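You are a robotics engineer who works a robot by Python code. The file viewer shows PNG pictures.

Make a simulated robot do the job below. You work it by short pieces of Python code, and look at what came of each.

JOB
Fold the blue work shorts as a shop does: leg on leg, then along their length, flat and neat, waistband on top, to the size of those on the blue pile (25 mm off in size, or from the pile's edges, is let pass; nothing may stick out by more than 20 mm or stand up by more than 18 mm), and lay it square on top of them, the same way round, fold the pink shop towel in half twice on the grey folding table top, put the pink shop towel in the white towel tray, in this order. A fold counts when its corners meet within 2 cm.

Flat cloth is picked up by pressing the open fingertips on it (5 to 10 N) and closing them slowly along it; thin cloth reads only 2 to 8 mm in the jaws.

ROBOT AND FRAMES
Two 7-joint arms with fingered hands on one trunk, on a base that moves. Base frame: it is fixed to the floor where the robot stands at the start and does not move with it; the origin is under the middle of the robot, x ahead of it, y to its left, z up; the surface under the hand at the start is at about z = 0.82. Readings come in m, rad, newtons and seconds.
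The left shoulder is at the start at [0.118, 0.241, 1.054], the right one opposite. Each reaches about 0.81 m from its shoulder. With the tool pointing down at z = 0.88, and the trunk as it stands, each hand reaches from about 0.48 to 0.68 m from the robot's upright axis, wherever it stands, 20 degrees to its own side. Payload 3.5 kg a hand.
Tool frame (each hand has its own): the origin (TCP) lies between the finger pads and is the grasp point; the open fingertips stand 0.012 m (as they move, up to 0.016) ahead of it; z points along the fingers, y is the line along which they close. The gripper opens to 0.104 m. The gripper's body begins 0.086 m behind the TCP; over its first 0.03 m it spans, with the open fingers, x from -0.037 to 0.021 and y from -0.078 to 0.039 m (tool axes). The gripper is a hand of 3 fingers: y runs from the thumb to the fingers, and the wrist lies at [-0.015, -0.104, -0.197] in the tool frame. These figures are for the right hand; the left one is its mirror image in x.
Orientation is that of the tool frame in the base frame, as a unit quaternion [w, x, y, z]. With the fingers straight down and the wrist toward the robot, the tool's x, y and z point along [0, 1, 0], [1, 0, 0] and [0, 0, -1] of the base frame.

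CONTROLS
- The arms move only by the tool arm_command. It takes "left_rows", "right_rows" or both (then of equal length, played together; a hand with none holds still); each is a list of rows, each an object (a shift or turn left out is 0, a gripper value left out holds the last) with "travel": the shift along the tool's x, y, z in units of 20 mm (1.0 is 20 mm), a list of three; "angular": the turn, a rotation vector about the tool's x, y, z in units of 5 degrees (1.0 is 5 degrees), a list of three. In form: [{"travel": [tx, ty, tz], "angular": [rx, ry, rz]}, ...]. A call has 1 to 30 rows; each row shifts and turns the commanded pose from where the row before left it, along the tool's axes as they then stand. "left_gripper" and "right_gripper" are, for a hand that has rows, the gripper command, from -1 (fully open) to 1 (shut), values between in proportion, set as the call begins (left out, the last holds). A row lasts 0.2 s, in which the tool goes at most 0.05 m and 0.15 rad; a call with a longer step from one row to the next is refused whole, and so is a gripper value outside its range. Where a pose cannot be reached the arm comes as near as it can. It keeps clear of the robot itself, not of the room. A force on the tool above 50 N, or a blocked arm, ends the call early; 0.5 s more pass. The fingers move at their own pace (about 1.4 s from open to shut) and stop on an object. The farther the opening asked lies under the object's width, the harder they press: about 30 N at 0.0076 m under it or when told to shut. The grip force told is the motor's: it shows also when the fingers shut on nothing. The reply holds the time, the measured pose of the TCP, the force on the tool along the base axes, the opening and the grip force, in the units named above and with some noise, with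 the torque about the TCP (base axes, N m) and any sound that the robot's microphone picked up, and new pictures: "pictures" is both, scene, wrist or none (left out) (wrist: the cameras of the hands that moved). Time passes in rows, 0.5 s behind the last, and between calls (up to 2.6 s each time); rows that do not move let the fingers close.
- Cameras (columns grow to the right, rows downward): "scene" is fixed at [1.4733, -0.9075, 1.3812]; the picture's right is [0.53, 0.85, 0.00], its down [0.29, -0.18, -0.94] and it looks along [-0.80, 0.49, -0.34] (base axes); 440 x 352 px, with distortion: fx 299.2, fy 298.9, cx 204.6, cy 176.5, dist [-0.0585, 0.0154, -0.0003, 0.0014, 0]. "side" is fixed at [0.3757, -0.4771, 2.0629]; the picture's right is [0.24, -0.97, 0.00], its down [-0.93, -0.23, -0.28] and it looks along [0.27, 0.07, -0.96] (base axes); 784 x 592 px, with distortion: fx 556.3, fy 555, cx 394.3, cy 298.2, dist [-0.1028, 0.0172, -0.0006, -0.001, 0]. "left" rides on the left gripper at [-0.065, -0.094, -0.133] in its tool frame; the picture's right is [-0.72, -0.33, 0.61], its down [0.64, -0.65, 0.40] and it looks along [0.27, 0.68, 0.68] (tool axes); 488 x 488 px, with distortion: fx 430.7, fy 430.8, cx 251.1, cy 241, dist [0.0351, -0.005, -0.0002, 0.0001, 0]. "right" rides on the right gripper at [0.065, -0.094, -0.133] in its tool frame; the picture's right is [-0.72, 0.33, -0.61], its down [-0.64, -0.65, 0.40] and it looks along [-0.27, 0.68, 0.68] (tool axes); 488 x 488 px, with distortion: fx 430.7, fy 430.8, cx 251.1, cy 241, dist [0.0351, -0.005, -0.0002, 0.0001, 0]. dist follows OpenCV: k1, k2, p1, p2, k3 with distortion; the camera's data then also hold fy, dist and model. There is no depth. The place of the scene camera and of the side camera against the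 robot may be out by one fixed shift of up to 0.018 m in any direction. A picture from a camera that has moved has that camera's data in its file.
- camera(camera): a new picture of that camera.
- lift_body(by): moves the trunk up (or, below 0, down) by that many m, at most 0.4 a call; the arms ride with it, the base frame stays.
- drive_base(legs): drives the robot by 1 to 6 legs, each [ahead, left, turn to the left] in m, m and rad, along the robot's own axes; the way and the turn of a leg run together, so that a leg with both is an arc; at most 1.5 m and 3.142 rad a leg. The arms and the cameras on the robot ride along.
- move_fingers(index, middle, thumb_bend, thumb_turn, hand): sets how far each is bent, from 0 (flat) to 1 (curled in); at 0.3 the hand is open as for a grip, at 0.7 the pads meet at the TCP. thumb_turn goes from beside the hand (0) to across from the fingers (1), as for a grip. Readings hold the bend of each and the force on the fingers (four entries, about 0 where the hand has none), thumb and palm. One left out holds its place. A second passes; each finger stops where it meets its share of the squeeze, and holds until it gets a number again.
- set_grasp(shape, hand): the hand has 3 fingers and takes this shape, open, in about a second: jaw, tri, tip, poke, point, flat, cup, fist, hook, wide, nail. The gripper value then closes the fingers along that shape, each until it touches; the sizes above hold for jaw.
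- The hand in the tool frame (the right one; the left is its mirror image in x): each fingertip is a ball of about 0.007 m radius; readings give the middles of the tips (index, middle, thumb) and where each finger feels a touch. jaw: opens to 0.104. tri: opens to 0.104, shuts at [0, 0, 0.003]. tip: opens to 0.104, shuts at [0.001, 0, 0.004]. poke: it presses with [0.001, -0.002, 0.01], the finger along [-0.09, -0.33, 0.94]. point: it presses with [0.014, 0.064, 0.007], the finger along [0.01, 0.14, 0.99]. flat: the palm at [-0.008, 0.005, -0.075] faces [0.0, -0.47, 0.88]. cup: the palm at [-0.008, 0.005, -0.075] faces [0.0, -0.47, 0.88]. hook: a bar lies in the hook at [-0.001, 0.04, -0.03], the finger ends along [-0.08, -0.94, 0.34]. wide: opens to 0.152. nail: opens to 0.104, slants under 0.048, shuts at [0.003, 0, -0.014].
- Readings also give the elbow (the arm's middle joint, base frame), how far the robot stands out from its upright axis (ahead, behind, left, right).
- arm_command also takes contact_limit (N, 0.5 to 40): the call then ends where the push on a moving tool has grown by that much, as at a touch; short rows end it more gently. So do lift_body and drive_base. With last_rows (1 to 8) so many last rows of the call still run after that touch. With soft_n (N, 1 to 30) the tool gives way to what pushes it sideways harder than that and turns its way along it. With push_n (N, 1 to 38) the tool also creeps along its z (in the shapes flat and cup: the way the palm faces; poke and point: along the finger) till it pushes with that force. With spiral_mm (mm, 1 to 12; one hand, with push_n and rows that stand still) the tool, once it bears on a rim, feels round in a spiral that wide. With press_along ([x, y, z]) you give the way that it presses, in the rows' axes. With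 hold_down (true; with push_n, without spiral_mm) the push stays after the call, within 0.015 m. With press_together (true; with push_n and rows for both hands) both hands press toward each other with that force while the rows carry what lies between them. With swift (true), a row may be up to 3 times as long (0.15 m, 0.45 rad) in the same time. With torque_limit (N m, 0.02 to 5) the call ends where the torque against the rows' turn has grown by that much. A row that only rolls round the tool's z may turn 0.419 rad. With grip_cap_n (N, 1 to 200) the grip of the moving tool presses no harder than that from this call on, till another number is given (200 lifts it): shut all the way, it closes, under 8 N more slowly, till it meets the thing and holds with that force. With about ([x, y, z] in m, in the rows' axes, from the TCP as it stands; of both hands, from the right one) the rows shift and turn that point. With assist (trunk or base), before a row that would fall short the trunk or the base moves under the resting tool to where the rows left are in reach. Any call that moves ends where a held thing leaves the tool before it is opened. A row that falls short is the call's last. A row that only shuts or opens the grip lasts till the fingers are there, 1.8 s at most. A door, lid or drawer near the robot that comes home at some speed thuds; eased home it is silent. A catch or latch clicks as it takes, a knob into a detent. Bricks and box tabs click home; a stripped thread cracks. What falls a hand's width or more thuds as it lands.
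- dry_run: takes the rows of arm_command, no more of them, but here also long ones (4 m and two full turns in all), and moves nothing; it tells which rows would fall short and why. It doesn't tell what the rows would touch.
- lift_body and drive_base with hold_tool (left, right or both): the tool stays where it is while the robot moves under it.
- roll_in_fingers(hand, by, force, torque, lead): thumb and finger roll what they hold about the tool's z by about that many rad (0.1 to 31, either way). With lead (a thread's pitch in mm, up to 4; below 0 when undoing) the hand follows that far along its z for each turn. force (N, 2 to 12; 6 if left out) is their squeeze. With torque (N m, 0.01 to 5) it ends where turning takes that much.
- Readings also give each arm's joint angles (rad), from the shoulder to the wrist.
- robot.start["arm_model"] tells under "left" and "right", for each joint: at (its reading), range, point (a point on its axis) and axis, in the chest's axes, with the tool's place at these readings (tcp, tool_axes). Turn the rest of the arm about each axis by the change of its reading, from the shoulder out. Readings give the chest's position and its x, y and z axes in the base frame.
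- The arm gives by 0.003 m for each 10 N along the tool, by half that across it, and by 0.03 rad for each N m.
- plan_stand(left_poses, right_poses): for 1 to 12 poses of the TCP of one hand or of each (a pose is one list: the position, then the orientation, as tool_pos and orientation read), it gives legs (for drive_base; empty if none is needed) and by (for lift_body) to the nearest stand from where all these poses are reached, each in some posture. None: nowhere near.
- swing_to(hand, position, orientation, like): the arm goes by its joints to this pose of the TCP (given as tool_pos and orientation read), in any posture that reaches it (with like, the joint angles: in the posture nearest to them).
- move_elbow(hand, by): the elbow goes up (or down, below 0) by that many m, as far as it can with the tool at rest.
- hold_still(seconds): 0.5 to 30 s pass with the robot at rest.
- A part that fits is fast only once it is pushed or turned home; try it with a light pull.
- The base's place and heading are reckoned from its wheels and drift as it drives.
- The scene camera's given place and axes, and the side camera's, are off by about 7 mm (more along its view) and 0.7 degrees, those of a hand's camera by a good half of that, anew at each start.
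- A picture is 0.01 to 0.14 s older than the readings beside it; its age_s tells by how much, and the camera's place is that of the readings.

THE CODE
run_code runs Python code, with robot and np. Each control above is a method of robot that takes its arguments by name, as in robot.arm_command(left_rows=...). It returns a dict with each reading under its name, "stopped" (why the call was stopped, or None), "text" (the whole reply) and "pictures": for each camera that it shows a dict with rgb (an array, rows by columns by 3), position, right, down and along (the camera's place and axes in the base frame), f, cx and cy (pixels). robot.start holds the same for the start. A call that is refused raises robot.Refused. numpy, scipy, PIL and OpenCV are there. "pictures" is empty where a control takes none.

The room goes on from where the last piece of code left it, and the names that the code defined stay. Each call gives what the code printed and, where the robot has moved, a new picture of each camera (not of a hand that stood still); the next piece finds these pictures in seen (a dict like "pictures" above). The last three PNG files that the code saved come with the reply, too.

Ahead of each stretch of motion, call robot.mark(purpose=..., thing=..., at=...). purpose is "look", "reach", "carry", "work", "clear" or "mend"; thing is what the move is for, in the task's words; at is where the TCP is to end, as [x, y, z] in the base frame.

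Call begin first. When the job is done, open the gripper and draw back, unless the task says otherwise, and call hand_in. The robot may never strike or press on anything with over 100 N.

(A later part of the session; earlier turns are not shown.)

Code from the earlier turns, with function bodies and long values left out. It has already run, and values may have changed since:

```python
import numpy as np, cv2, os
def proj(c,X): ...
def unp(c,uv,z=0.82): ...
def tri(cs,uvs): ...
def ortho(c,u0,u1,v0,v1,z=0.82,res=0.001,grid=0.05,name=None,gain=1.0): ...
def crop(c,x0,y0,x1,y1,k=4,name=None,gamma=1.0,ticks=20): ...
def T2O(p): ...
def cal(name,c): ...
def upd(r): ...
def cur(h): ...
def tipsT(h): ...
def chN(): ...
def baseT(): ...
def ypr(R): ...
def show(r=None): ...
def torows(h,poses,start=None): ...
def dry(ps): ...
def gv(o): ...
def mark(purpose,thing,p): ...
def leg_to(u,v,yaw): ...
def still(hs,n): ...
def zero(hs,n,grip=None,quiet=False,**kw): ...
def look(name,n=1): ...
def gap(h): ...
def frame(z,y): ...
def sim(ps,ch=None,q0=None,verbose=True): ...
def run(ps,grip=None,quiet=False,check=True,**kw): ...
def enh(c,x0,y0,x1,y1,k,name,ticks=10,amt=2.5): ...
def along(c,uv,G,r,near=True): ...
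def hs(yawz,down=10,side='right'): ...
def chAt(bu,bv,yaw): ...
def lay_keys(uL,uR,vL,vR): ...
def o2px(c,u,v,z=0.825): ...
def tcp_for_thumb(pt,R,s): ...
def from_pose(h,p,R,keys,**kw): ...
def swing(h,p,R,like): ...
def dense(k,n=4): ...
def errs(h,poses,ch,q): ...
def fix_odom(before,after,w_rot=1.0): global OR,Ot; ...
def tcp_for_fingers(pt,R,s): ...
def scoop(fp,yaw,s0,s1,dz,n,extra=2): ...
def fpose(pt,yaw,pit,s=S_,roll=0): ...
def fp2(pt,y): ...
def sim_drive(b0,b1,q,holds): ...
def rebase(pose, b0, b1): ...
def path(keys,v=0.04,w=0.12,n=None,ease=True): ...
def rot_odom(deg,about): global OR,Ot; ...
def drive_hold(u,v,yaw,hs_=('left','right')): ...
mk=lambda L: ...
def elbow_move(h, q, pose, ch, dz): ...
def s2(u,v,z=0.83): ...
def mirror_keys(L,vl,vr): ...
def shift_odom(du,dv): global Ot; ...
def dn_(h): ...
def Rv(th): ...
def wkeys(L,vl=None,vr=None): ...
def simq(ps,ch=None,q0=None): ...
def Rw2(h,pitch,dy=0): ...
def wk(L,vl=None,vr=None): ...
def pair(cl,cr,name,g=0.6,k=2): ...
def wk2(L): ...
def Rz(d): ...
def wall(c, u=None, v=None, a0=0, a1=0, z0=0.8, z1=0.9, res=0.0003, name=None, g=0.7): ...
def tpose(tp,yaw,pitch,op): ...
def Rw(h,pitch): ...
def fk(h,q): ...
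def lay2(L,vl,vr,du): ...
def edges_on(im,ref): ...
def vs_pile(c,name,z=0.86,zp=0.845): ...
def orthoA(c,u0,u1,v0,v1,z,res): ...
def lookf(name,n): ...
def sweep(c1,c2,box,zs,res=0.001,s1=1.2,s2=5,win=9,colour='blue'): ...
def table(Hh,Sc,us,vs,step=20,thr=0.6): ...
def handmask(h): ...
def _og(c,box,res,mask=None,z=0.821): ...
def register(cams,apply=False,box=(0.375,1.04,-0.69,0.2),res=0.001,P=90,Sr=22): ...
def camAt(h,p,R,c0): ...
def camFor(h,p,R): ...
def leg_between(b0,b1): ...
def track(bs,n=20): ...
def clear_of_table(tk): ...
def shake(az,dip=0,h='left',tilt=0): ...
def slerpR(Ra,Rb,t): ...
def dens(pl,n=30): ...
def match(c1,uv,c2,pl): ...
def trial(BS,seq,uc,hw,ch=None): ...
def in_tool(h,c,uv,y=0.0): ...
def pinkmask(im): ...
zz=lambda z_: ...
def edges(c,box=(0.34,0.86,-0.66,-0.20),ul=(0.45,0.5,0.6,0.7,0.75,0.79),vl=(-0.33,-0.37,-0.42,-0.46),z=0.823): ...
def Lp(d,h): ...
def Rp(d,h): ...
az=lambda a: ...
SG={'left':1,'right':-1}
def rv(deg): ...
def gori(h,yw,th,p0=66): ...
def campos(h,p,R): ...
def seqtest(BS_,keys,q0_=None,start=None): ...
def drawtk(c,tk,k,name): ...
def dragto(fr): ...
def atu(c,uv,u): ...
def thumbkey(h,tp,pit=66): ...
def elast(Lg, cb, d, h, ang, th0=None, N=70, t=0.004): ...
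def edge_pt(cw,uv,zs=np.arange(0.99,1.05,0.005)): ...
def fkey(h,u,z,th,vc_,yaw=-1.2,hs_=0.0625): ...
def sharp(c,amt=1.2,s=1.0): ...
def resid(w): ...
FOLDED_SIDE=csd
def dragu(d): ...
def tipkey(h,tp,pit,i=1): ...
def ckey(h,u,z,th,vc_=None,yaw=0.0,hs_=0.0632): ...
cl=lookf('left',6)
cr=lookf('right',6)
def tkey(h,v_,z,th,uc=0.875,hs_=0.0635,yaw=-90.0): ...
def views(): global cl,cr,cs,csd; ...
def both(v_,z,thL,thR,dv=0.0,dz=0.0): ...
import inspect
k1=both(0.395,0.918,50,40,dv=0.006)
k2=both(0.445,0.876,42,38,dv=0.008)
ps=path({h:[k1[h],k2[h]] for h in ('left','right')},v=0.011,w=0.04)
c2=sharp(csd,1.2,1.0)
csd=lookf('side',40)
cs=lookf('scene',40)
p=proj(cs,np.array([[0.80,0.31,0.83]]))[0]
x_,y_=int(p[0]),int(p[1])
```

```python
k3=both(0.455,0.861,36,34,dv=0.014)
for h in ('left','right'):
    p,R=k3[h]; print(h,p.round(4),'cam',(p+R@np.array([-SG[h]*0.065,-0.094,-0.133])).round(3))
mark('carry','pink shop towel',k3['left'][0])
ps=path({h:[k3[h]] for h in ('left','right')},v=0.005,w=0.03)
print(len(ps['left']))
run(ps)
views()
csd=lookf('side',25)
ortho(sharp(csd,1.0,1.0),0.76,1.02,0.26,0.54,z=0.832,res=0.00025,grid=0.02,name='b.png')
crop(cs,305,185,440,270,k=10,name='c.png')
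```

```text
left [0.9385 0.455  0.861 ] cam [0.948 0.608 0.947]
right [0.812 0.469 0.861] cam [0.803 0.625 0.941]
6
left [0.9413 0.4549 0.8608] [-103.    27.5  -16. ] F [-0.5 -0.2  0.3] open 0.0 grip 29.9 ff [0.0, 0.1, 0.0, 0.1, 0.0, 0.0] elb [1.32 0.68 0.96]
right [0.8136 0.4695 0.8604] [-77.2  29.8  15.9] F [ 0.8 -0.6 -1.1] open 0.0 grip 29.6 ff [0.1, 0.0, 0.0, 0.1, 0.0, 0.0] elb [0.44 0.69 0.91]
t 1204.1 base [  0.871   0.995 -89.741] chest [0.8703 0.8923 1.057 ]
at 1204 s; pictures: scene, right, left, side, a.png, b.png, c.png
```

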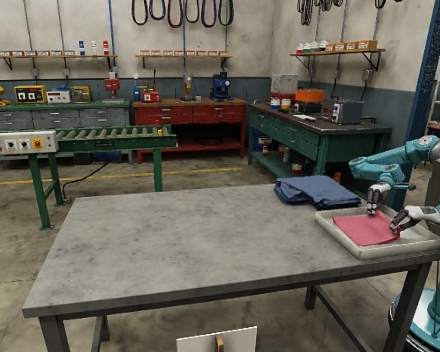

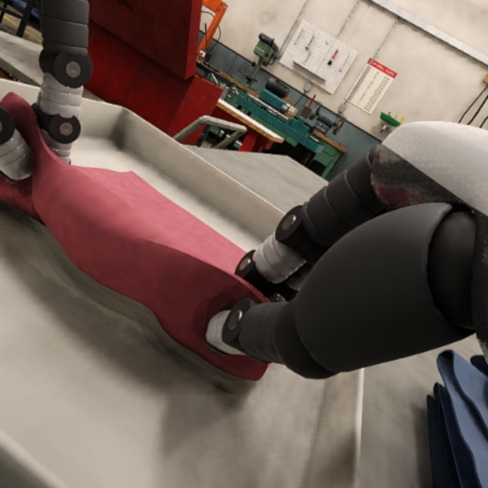

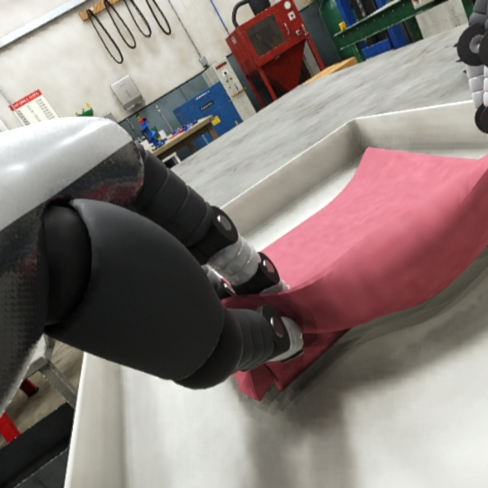

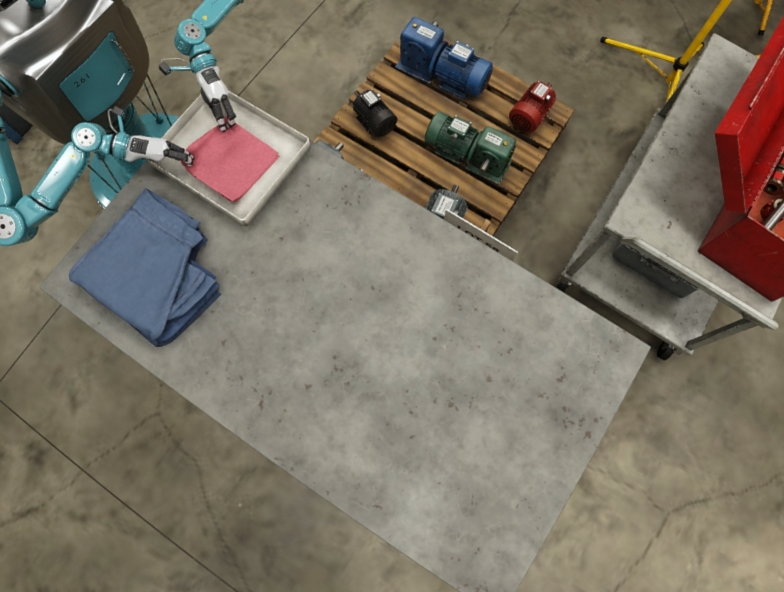

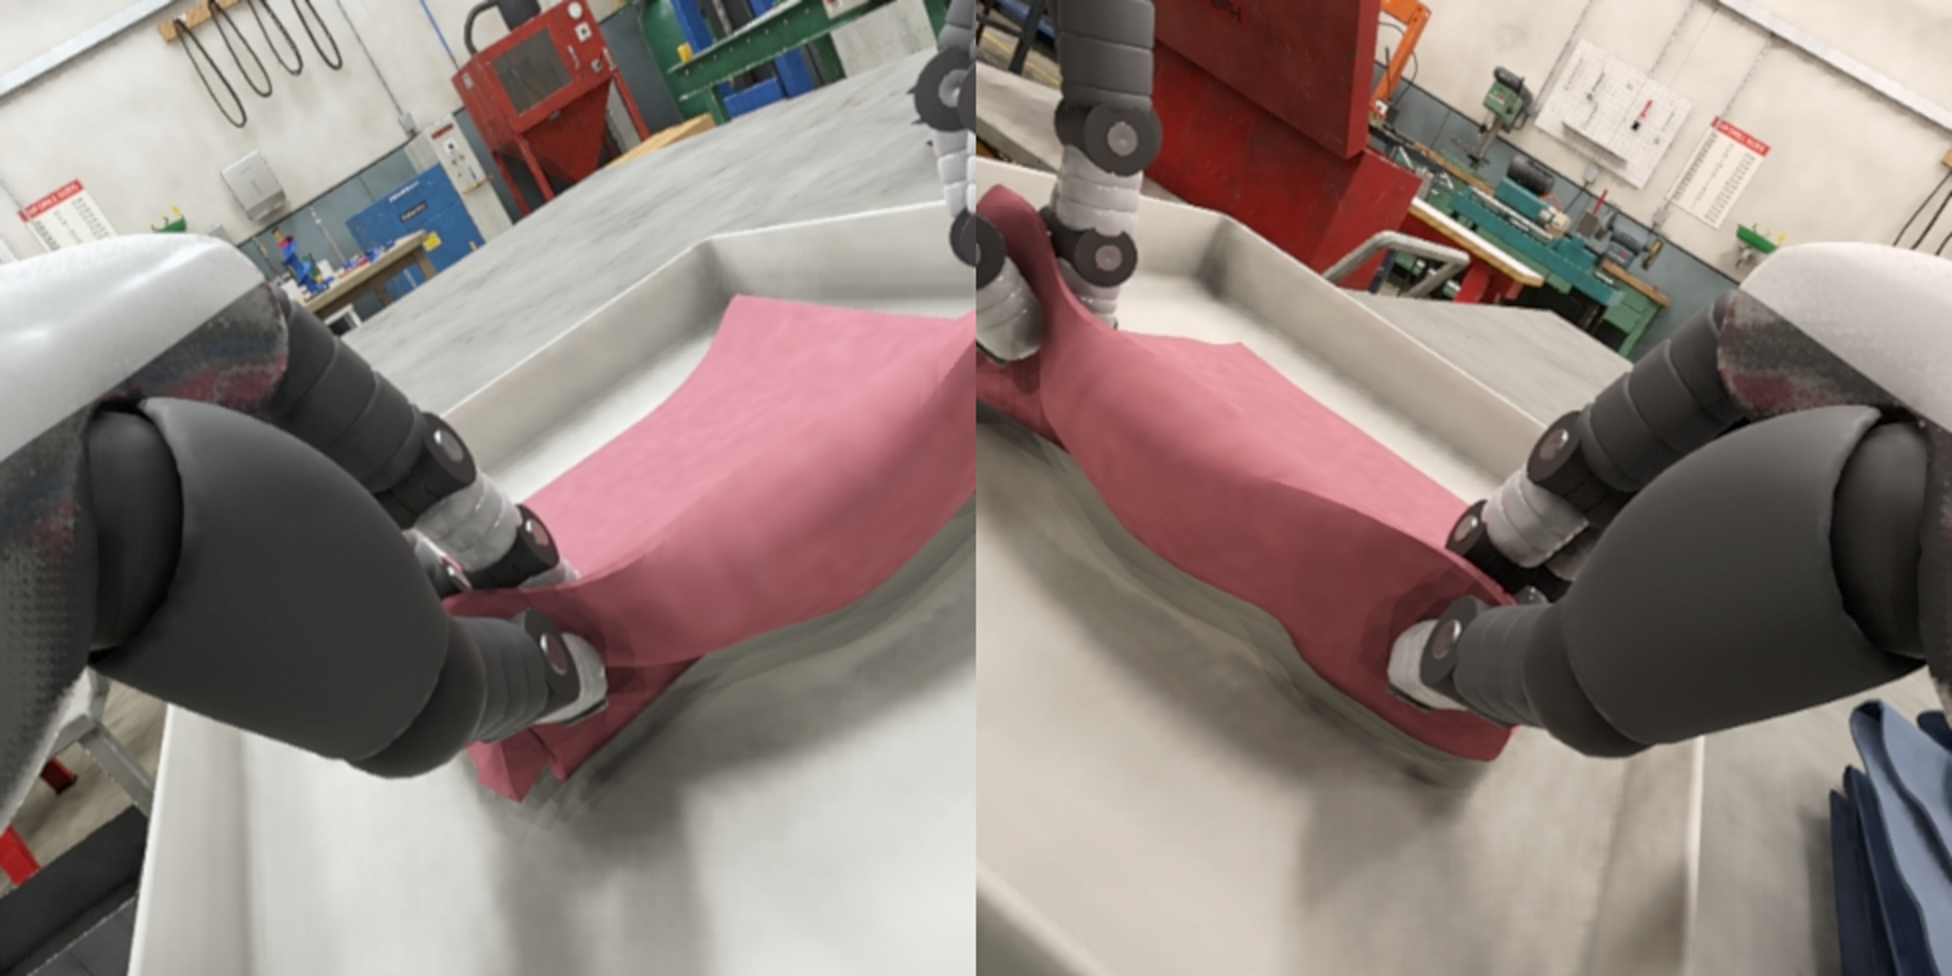

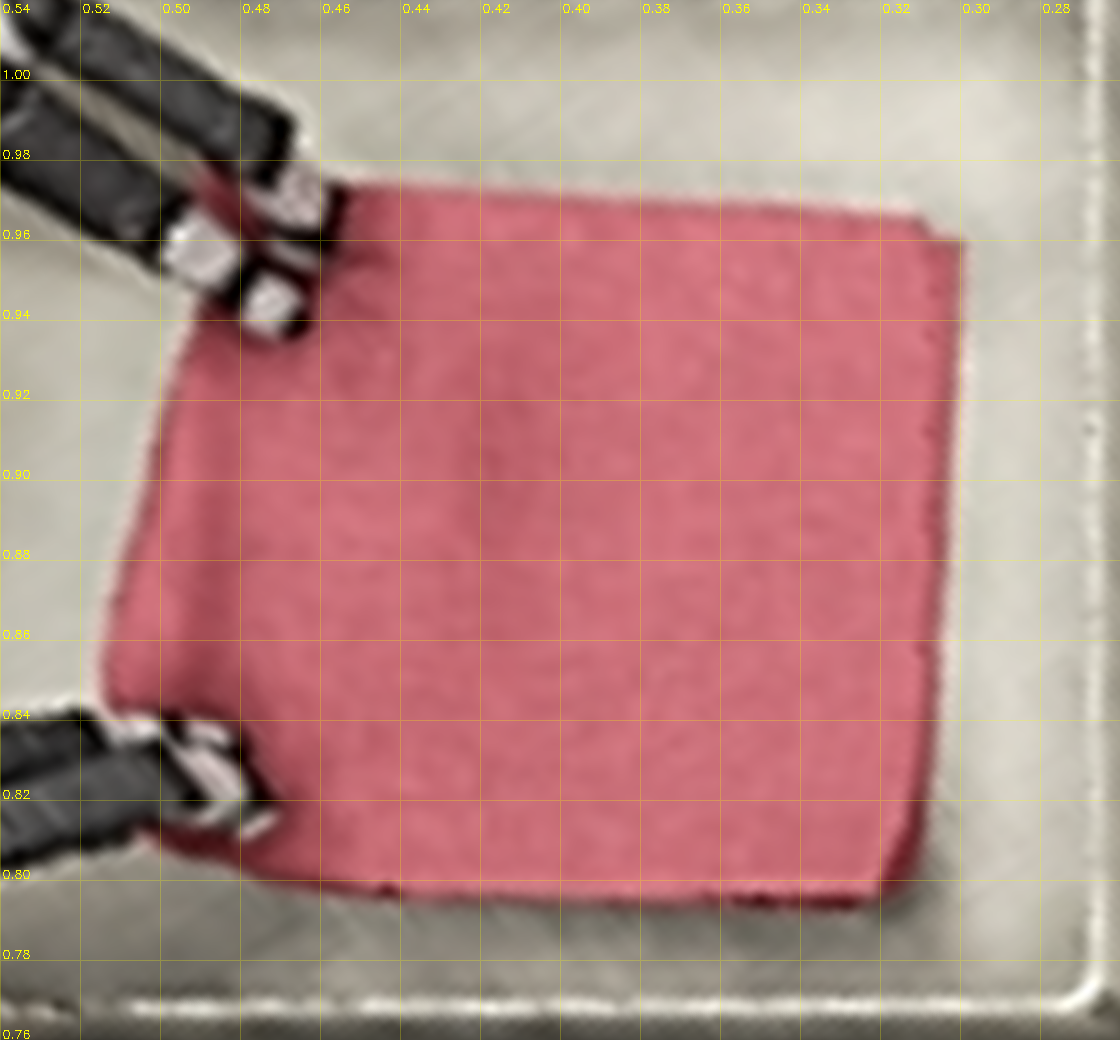

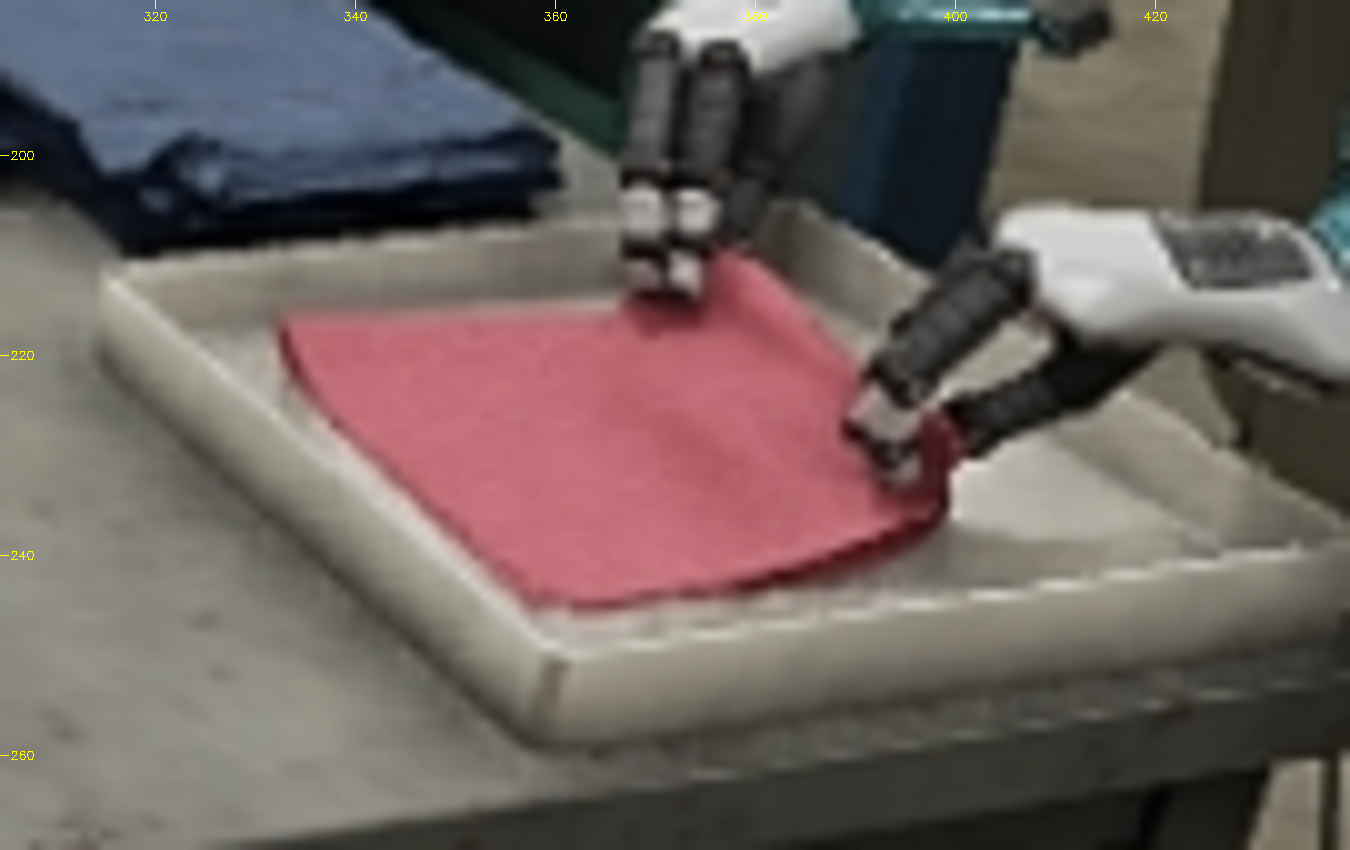

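```python
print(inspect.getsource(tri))
crop(cl,320,110,488,240,k=8,name='a.png',gamma=0.9)
for uv in [(368.5,148),(400,151),(440,155.5),(470,158.5)]:
    best=[]
    for z_ in np.arange(0.826,0.862,0.002):
        P_=unp(cl,np.array([uv],float),z_)[0]
        q=unp(csd,proj(csd,P_[None]),0.832)[0]
        best.append((z_.round(3),P_[:2].round(4),q[:2].round(4)))
    b=min(best,key=lambda t:abs(t[2][0]-0.7975)); print(uv,b)
csd=lookf('side',40)
p=proj(csd,np.array([[0.80,0.32,0.83]]))[0]
x_,y_=int(p[0]),int(p[1])
crop(sharp(csd,1.0,1.0),x_-25,y_-22,x_+25,y_+15,k=24,name='b.png',gamma=0.6,ticks=5)
try:
    print(type(FOLDED_SIDE), FOLDED_SIDE['position'])
    m=FOLDED_SIDE['rgb'].astype(float); pk=(m[...,0]>m[...,1]*1.4)&(m[...,0]>150)&(m[...,2]>m[...,1])
    ys,xs=np.nonzero(pk[150:500,100:600]); cx_,cy_=int(np.median(xs))+100,int(np.median(ys))+150
    crop(sharp(FOLDED_SIDE,1.0,1.0),cx_-65,cy_-65,cx_+65,cy_+65,k=9,name='c.png',gamma=0.8)
except Exception as e: print(e)
```

```text
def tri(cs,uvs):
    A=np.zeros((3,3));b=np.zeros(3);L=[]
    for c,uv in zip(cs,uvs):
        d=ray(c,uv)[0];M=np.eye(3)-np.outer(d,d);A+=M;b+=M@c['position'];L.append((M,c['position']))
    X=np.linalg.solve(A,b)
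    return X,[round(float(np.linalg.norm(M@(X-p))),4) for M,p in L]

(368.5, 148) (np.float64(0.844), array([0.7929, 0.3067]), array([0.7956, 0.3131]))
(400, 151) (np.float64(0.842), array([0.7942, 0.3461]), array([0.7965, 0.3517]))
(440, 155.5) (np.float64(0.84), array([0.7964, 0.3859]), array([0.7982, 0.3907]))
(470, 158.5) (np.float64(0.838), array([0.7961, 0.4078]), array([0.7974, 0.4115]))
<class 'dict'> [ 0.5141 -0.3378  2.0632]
at 1204 s; pictures: a.png, b.png, c.png
```

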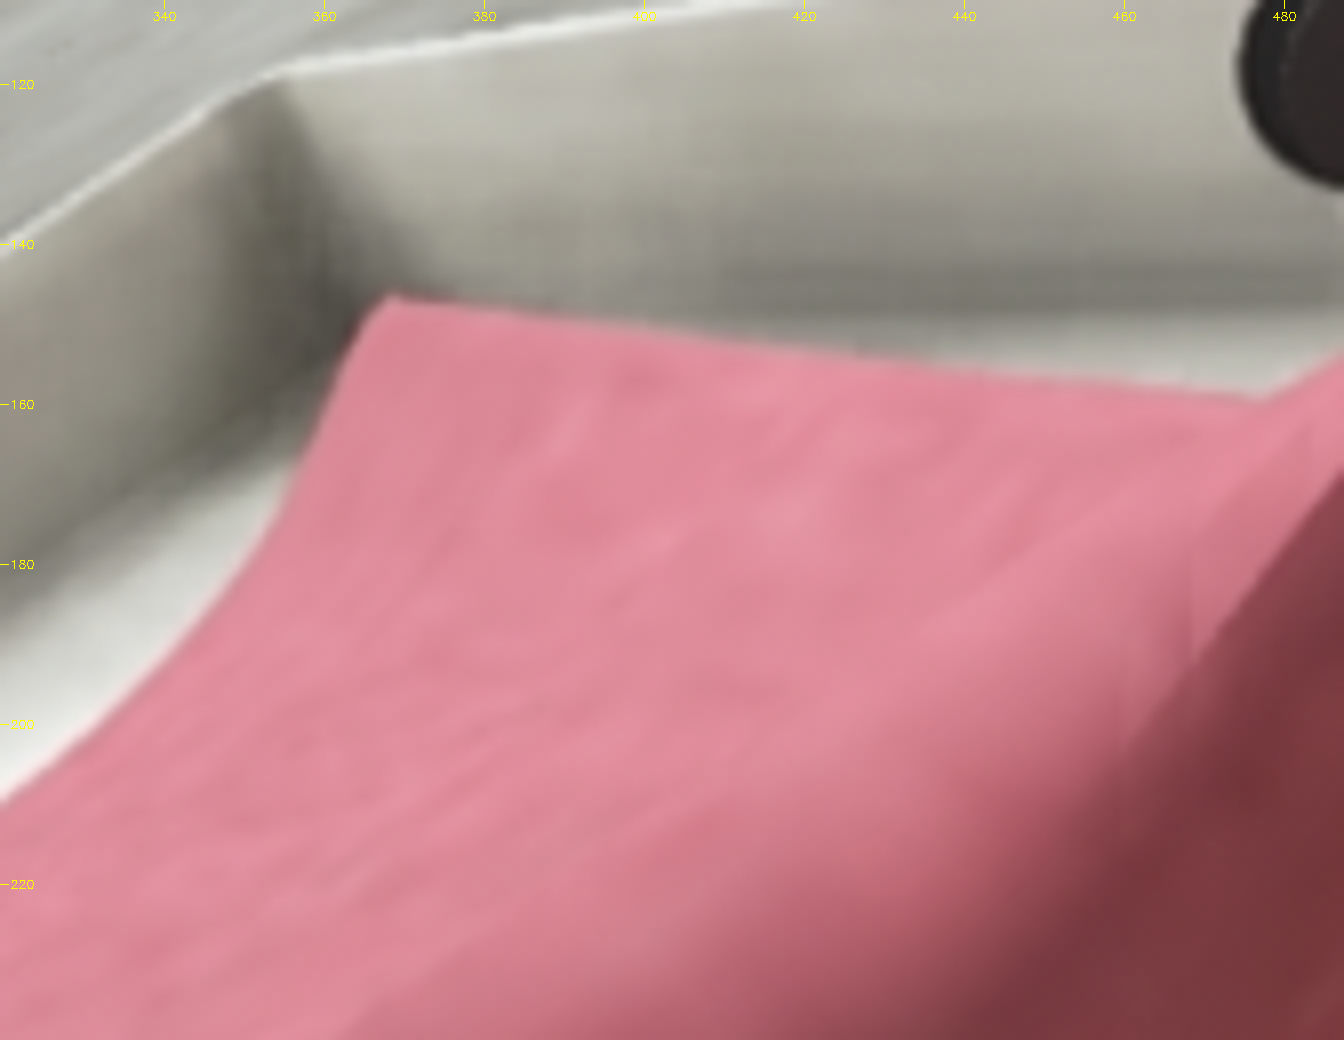

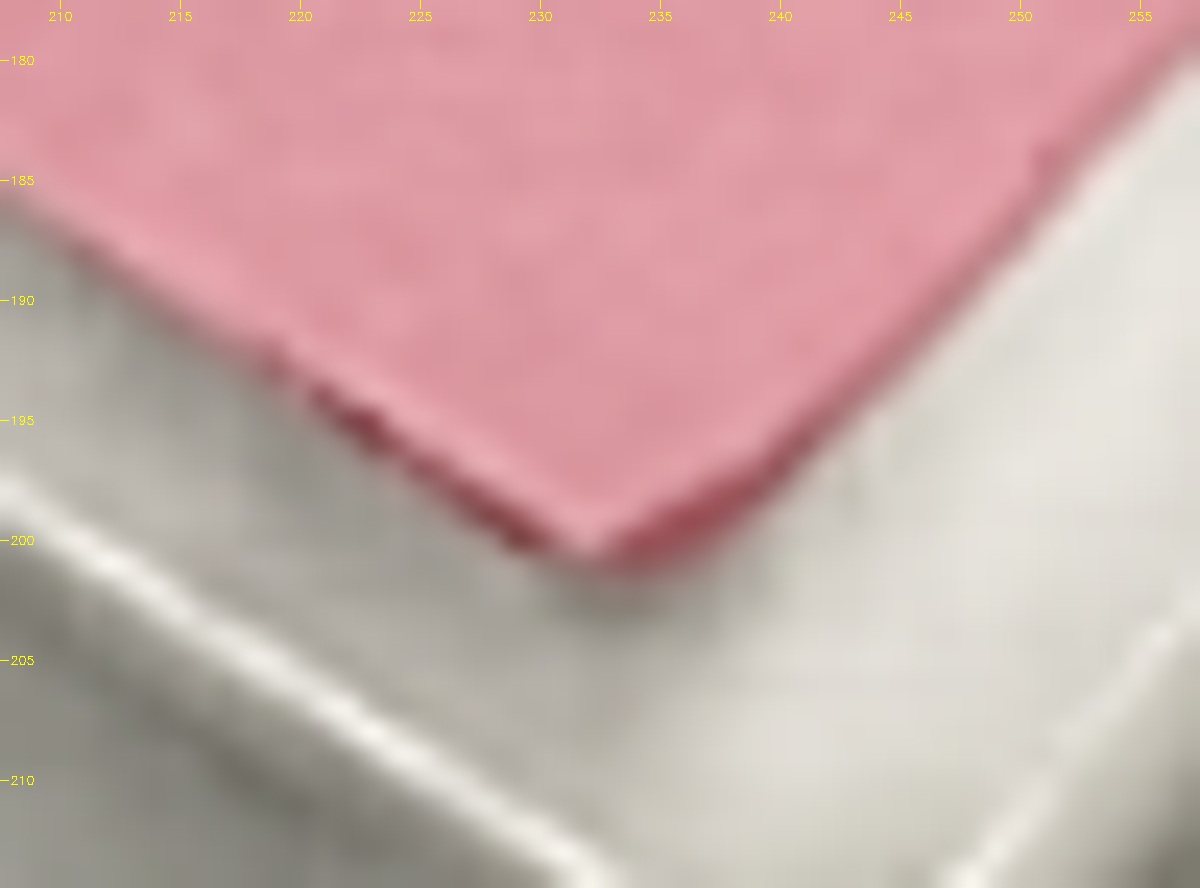

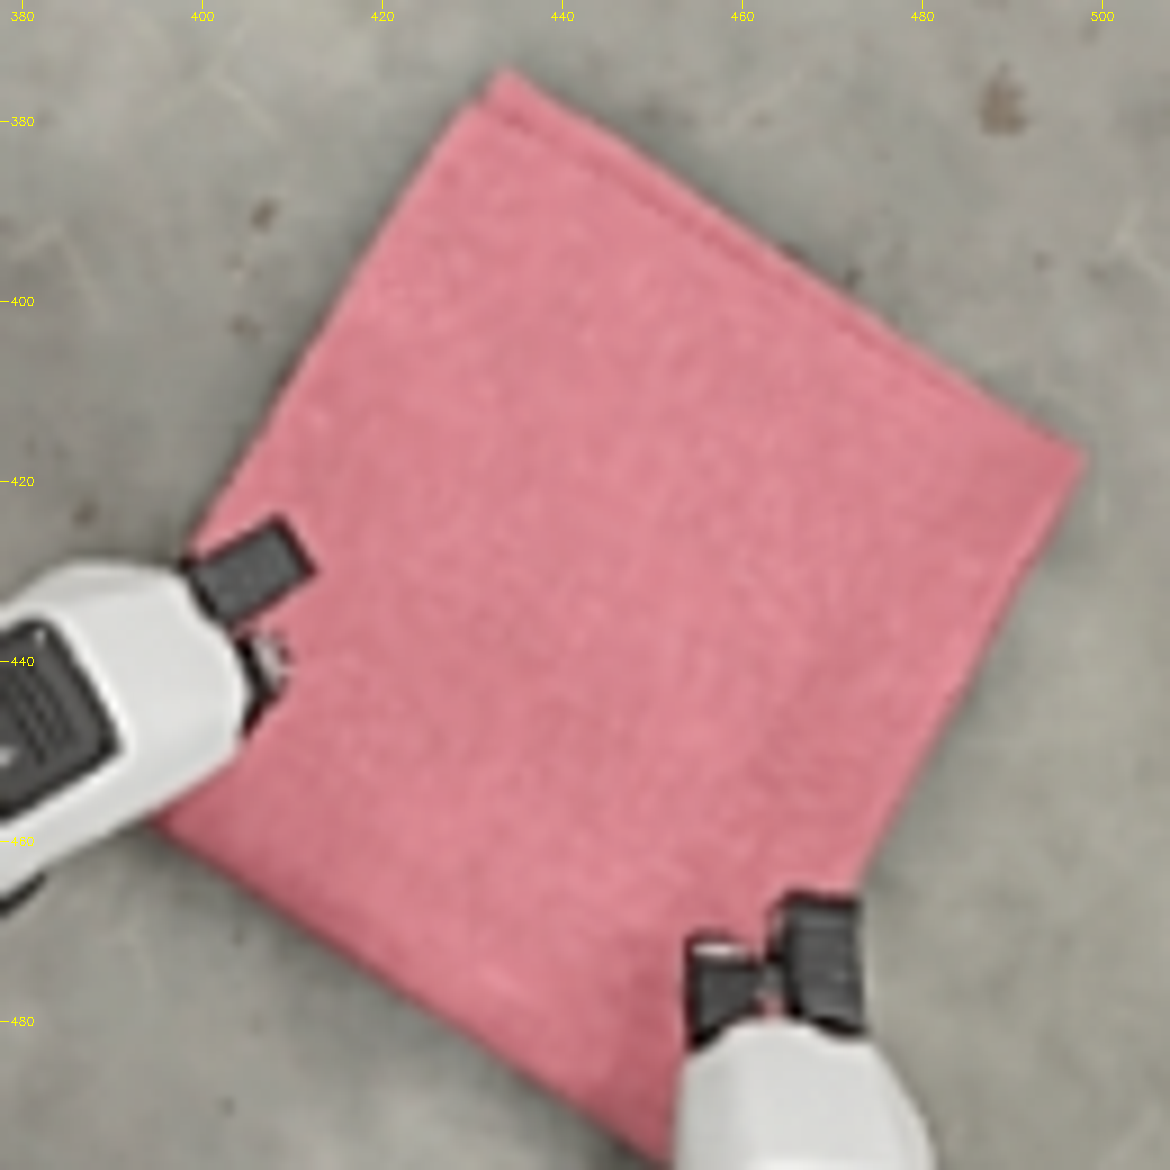

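```python
crop(cl,215,290,375,420,k=9,name='a.png',gamma=0.55,ticks=10)
crop(cr,130,270,300,410,k=8,name='b.png',gamma=0.55,ticks=10)
for uv in [(260,400),(283,390),(345,332)]:
    for z_ in (0.826,0.832): print('L',uv,unp(cl,np.array([uv],float),z_)[0].round(4))
for uv in [(257,380),(165,328),(70,258)]:
    for z_ in (0.826,0.832): print('R',uv,unp(cr,np.array([uv],float),z_)[0].round(4))
print(tipsT('left').round(4));print(tipsT('right').round(4))
wall(sharp(lookf('scene',40),1.0,1.0),u=0.968,a0=0.28,a1=0.52,z0=0.81,z1=0.89,res=0.0002,name='c.png')
```

```text
L (260, 400) [0.9632 0.4499 0.826 ]
L (260, 400) [0.9627 0.458  0.832 ]
L (283, 390) [0.953  0.4539 0.826 ]
L (283, 390) [0.9531 0.4619 0.832 ]
L (345, 332) [0.9165 0.4482 0.826 ]
L (345, 332) [0.9185 0.4565 0.832 ]
R (257, 380) [0.7963 0.4481 0.826 ]
R (257, 380) [0.7968 0.458  0.832 ]
R (165, 328) [0.8439 0.4589 0.826 ]
R (165, 328) [0.8418 0.4682 0.832 ]
R (70, 258) [0.9004 0.459  0.826 ]
R (70, 258) [0.8952 0.4682 0.832 ]
[[0.934  0.452  0.8613]
 [0.9519 0.4459 0.8571]
 [0.9413 0.4625 0.8543]]
[[0.8226 0.4656 0.8611]
 [0.8104 0.4615 0.859 ]
 [0.817  0.4763 0.8539]]
at 1204 s; pictures: a.png, b.png, c.png
```

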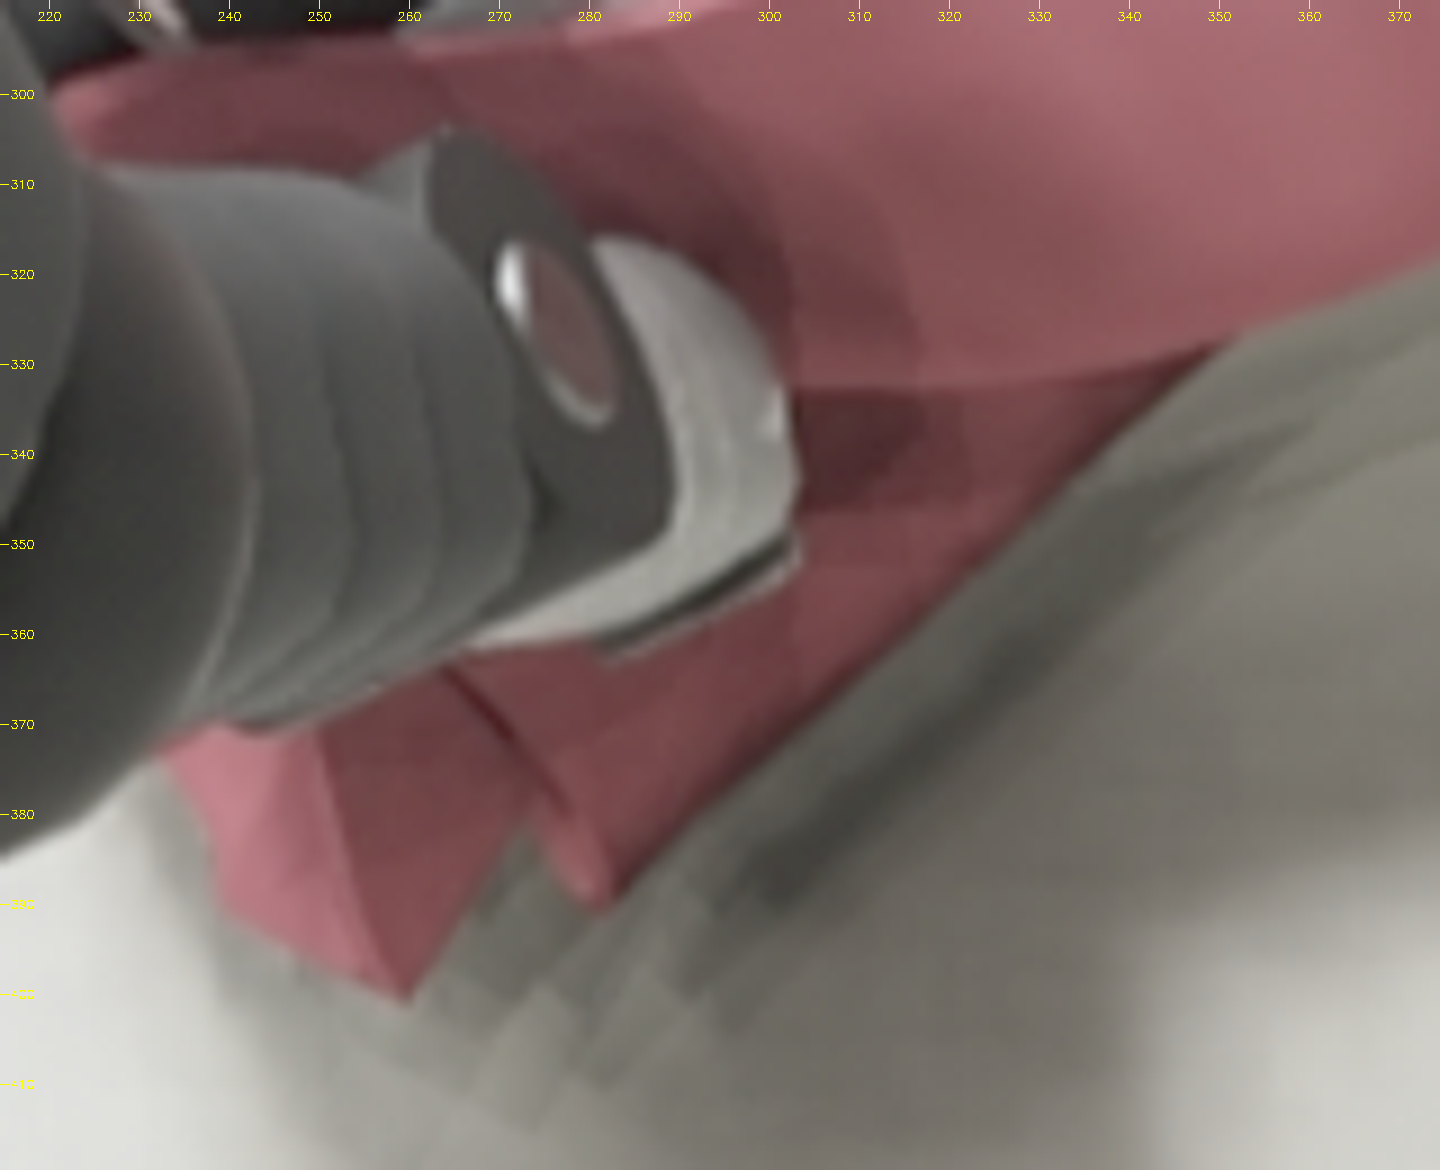

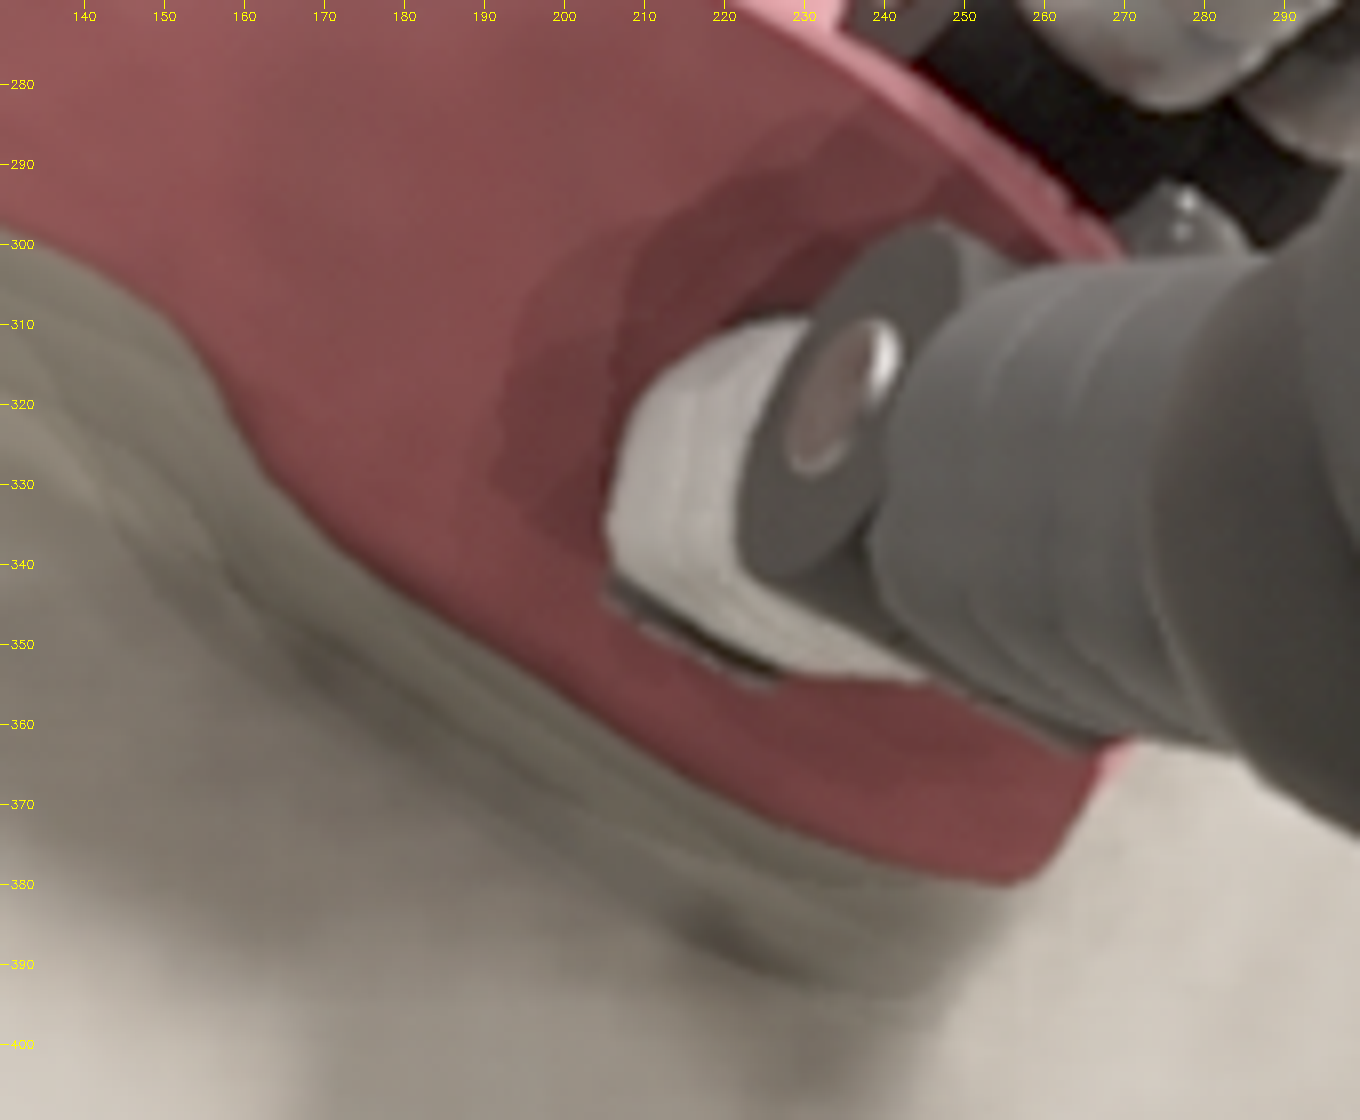

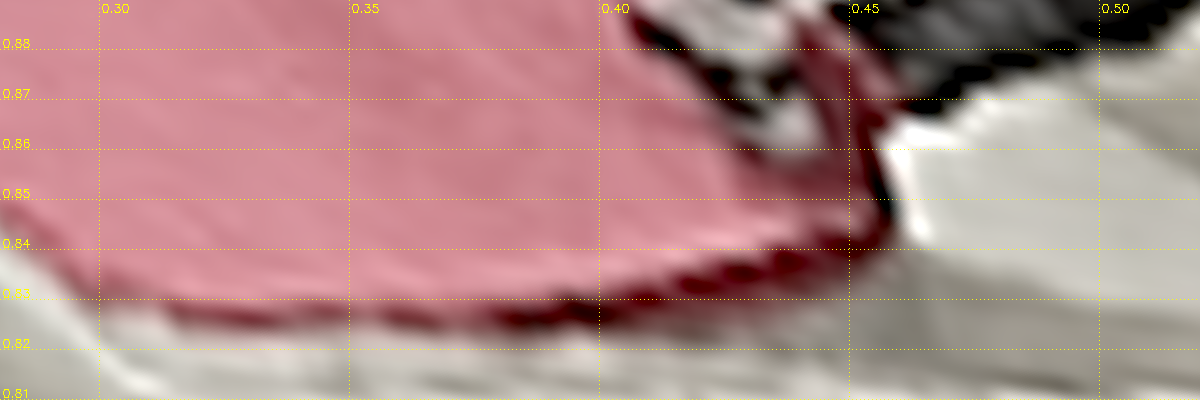

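```python
k4=both(0.466,0.858,33,32,dv=0.014)
mark('carry','pink shop towel',k4['left'][0])
ps=path({h:[k4[h]] for h in ('left','right')},v=0.004,w=0.03)
print(len(ps['left']))
run(ps)
views()
csd=lookf('side',30)
ortho(sharp(csd,1.0,1.0),0.76,1.02,0.26,0.54,z=0.832,res=0.00025,grid=0.02,name='b.png')
ortho(sharp(csd,1.2,1.0),0.92,0.99,0.285,0.355,z=0.830,res=0.00008,grid=0.01,name='c.png')
```

```text
4
left [0.9366 0.467  0.8567] [-103.3   30.8  -15.6] F [-0.4  0.   0.4] open 0.0 grip 30.1 ff [0.0, 0.0, 0.0, 0.0, 0.0, 0.1] elb [1.32 0.69 0.95]
right [0.8122 0.4803 0.8592] [-76.4  31.4  15. ] F [0.8 0.2 0.5] open 0.0 grip 29.8 ff [0.1, 0.1, 0.0, 0.1, 0.0, 0.0] elb [0.44 0.69 0.9 ]
t 1205.4 base [  0.871   0.995 -89.741] chest [0.8703 0.8922 1.057 ]
at 1205 s; pictures: scene, right, left, side, a.png, b.png, c.png
```

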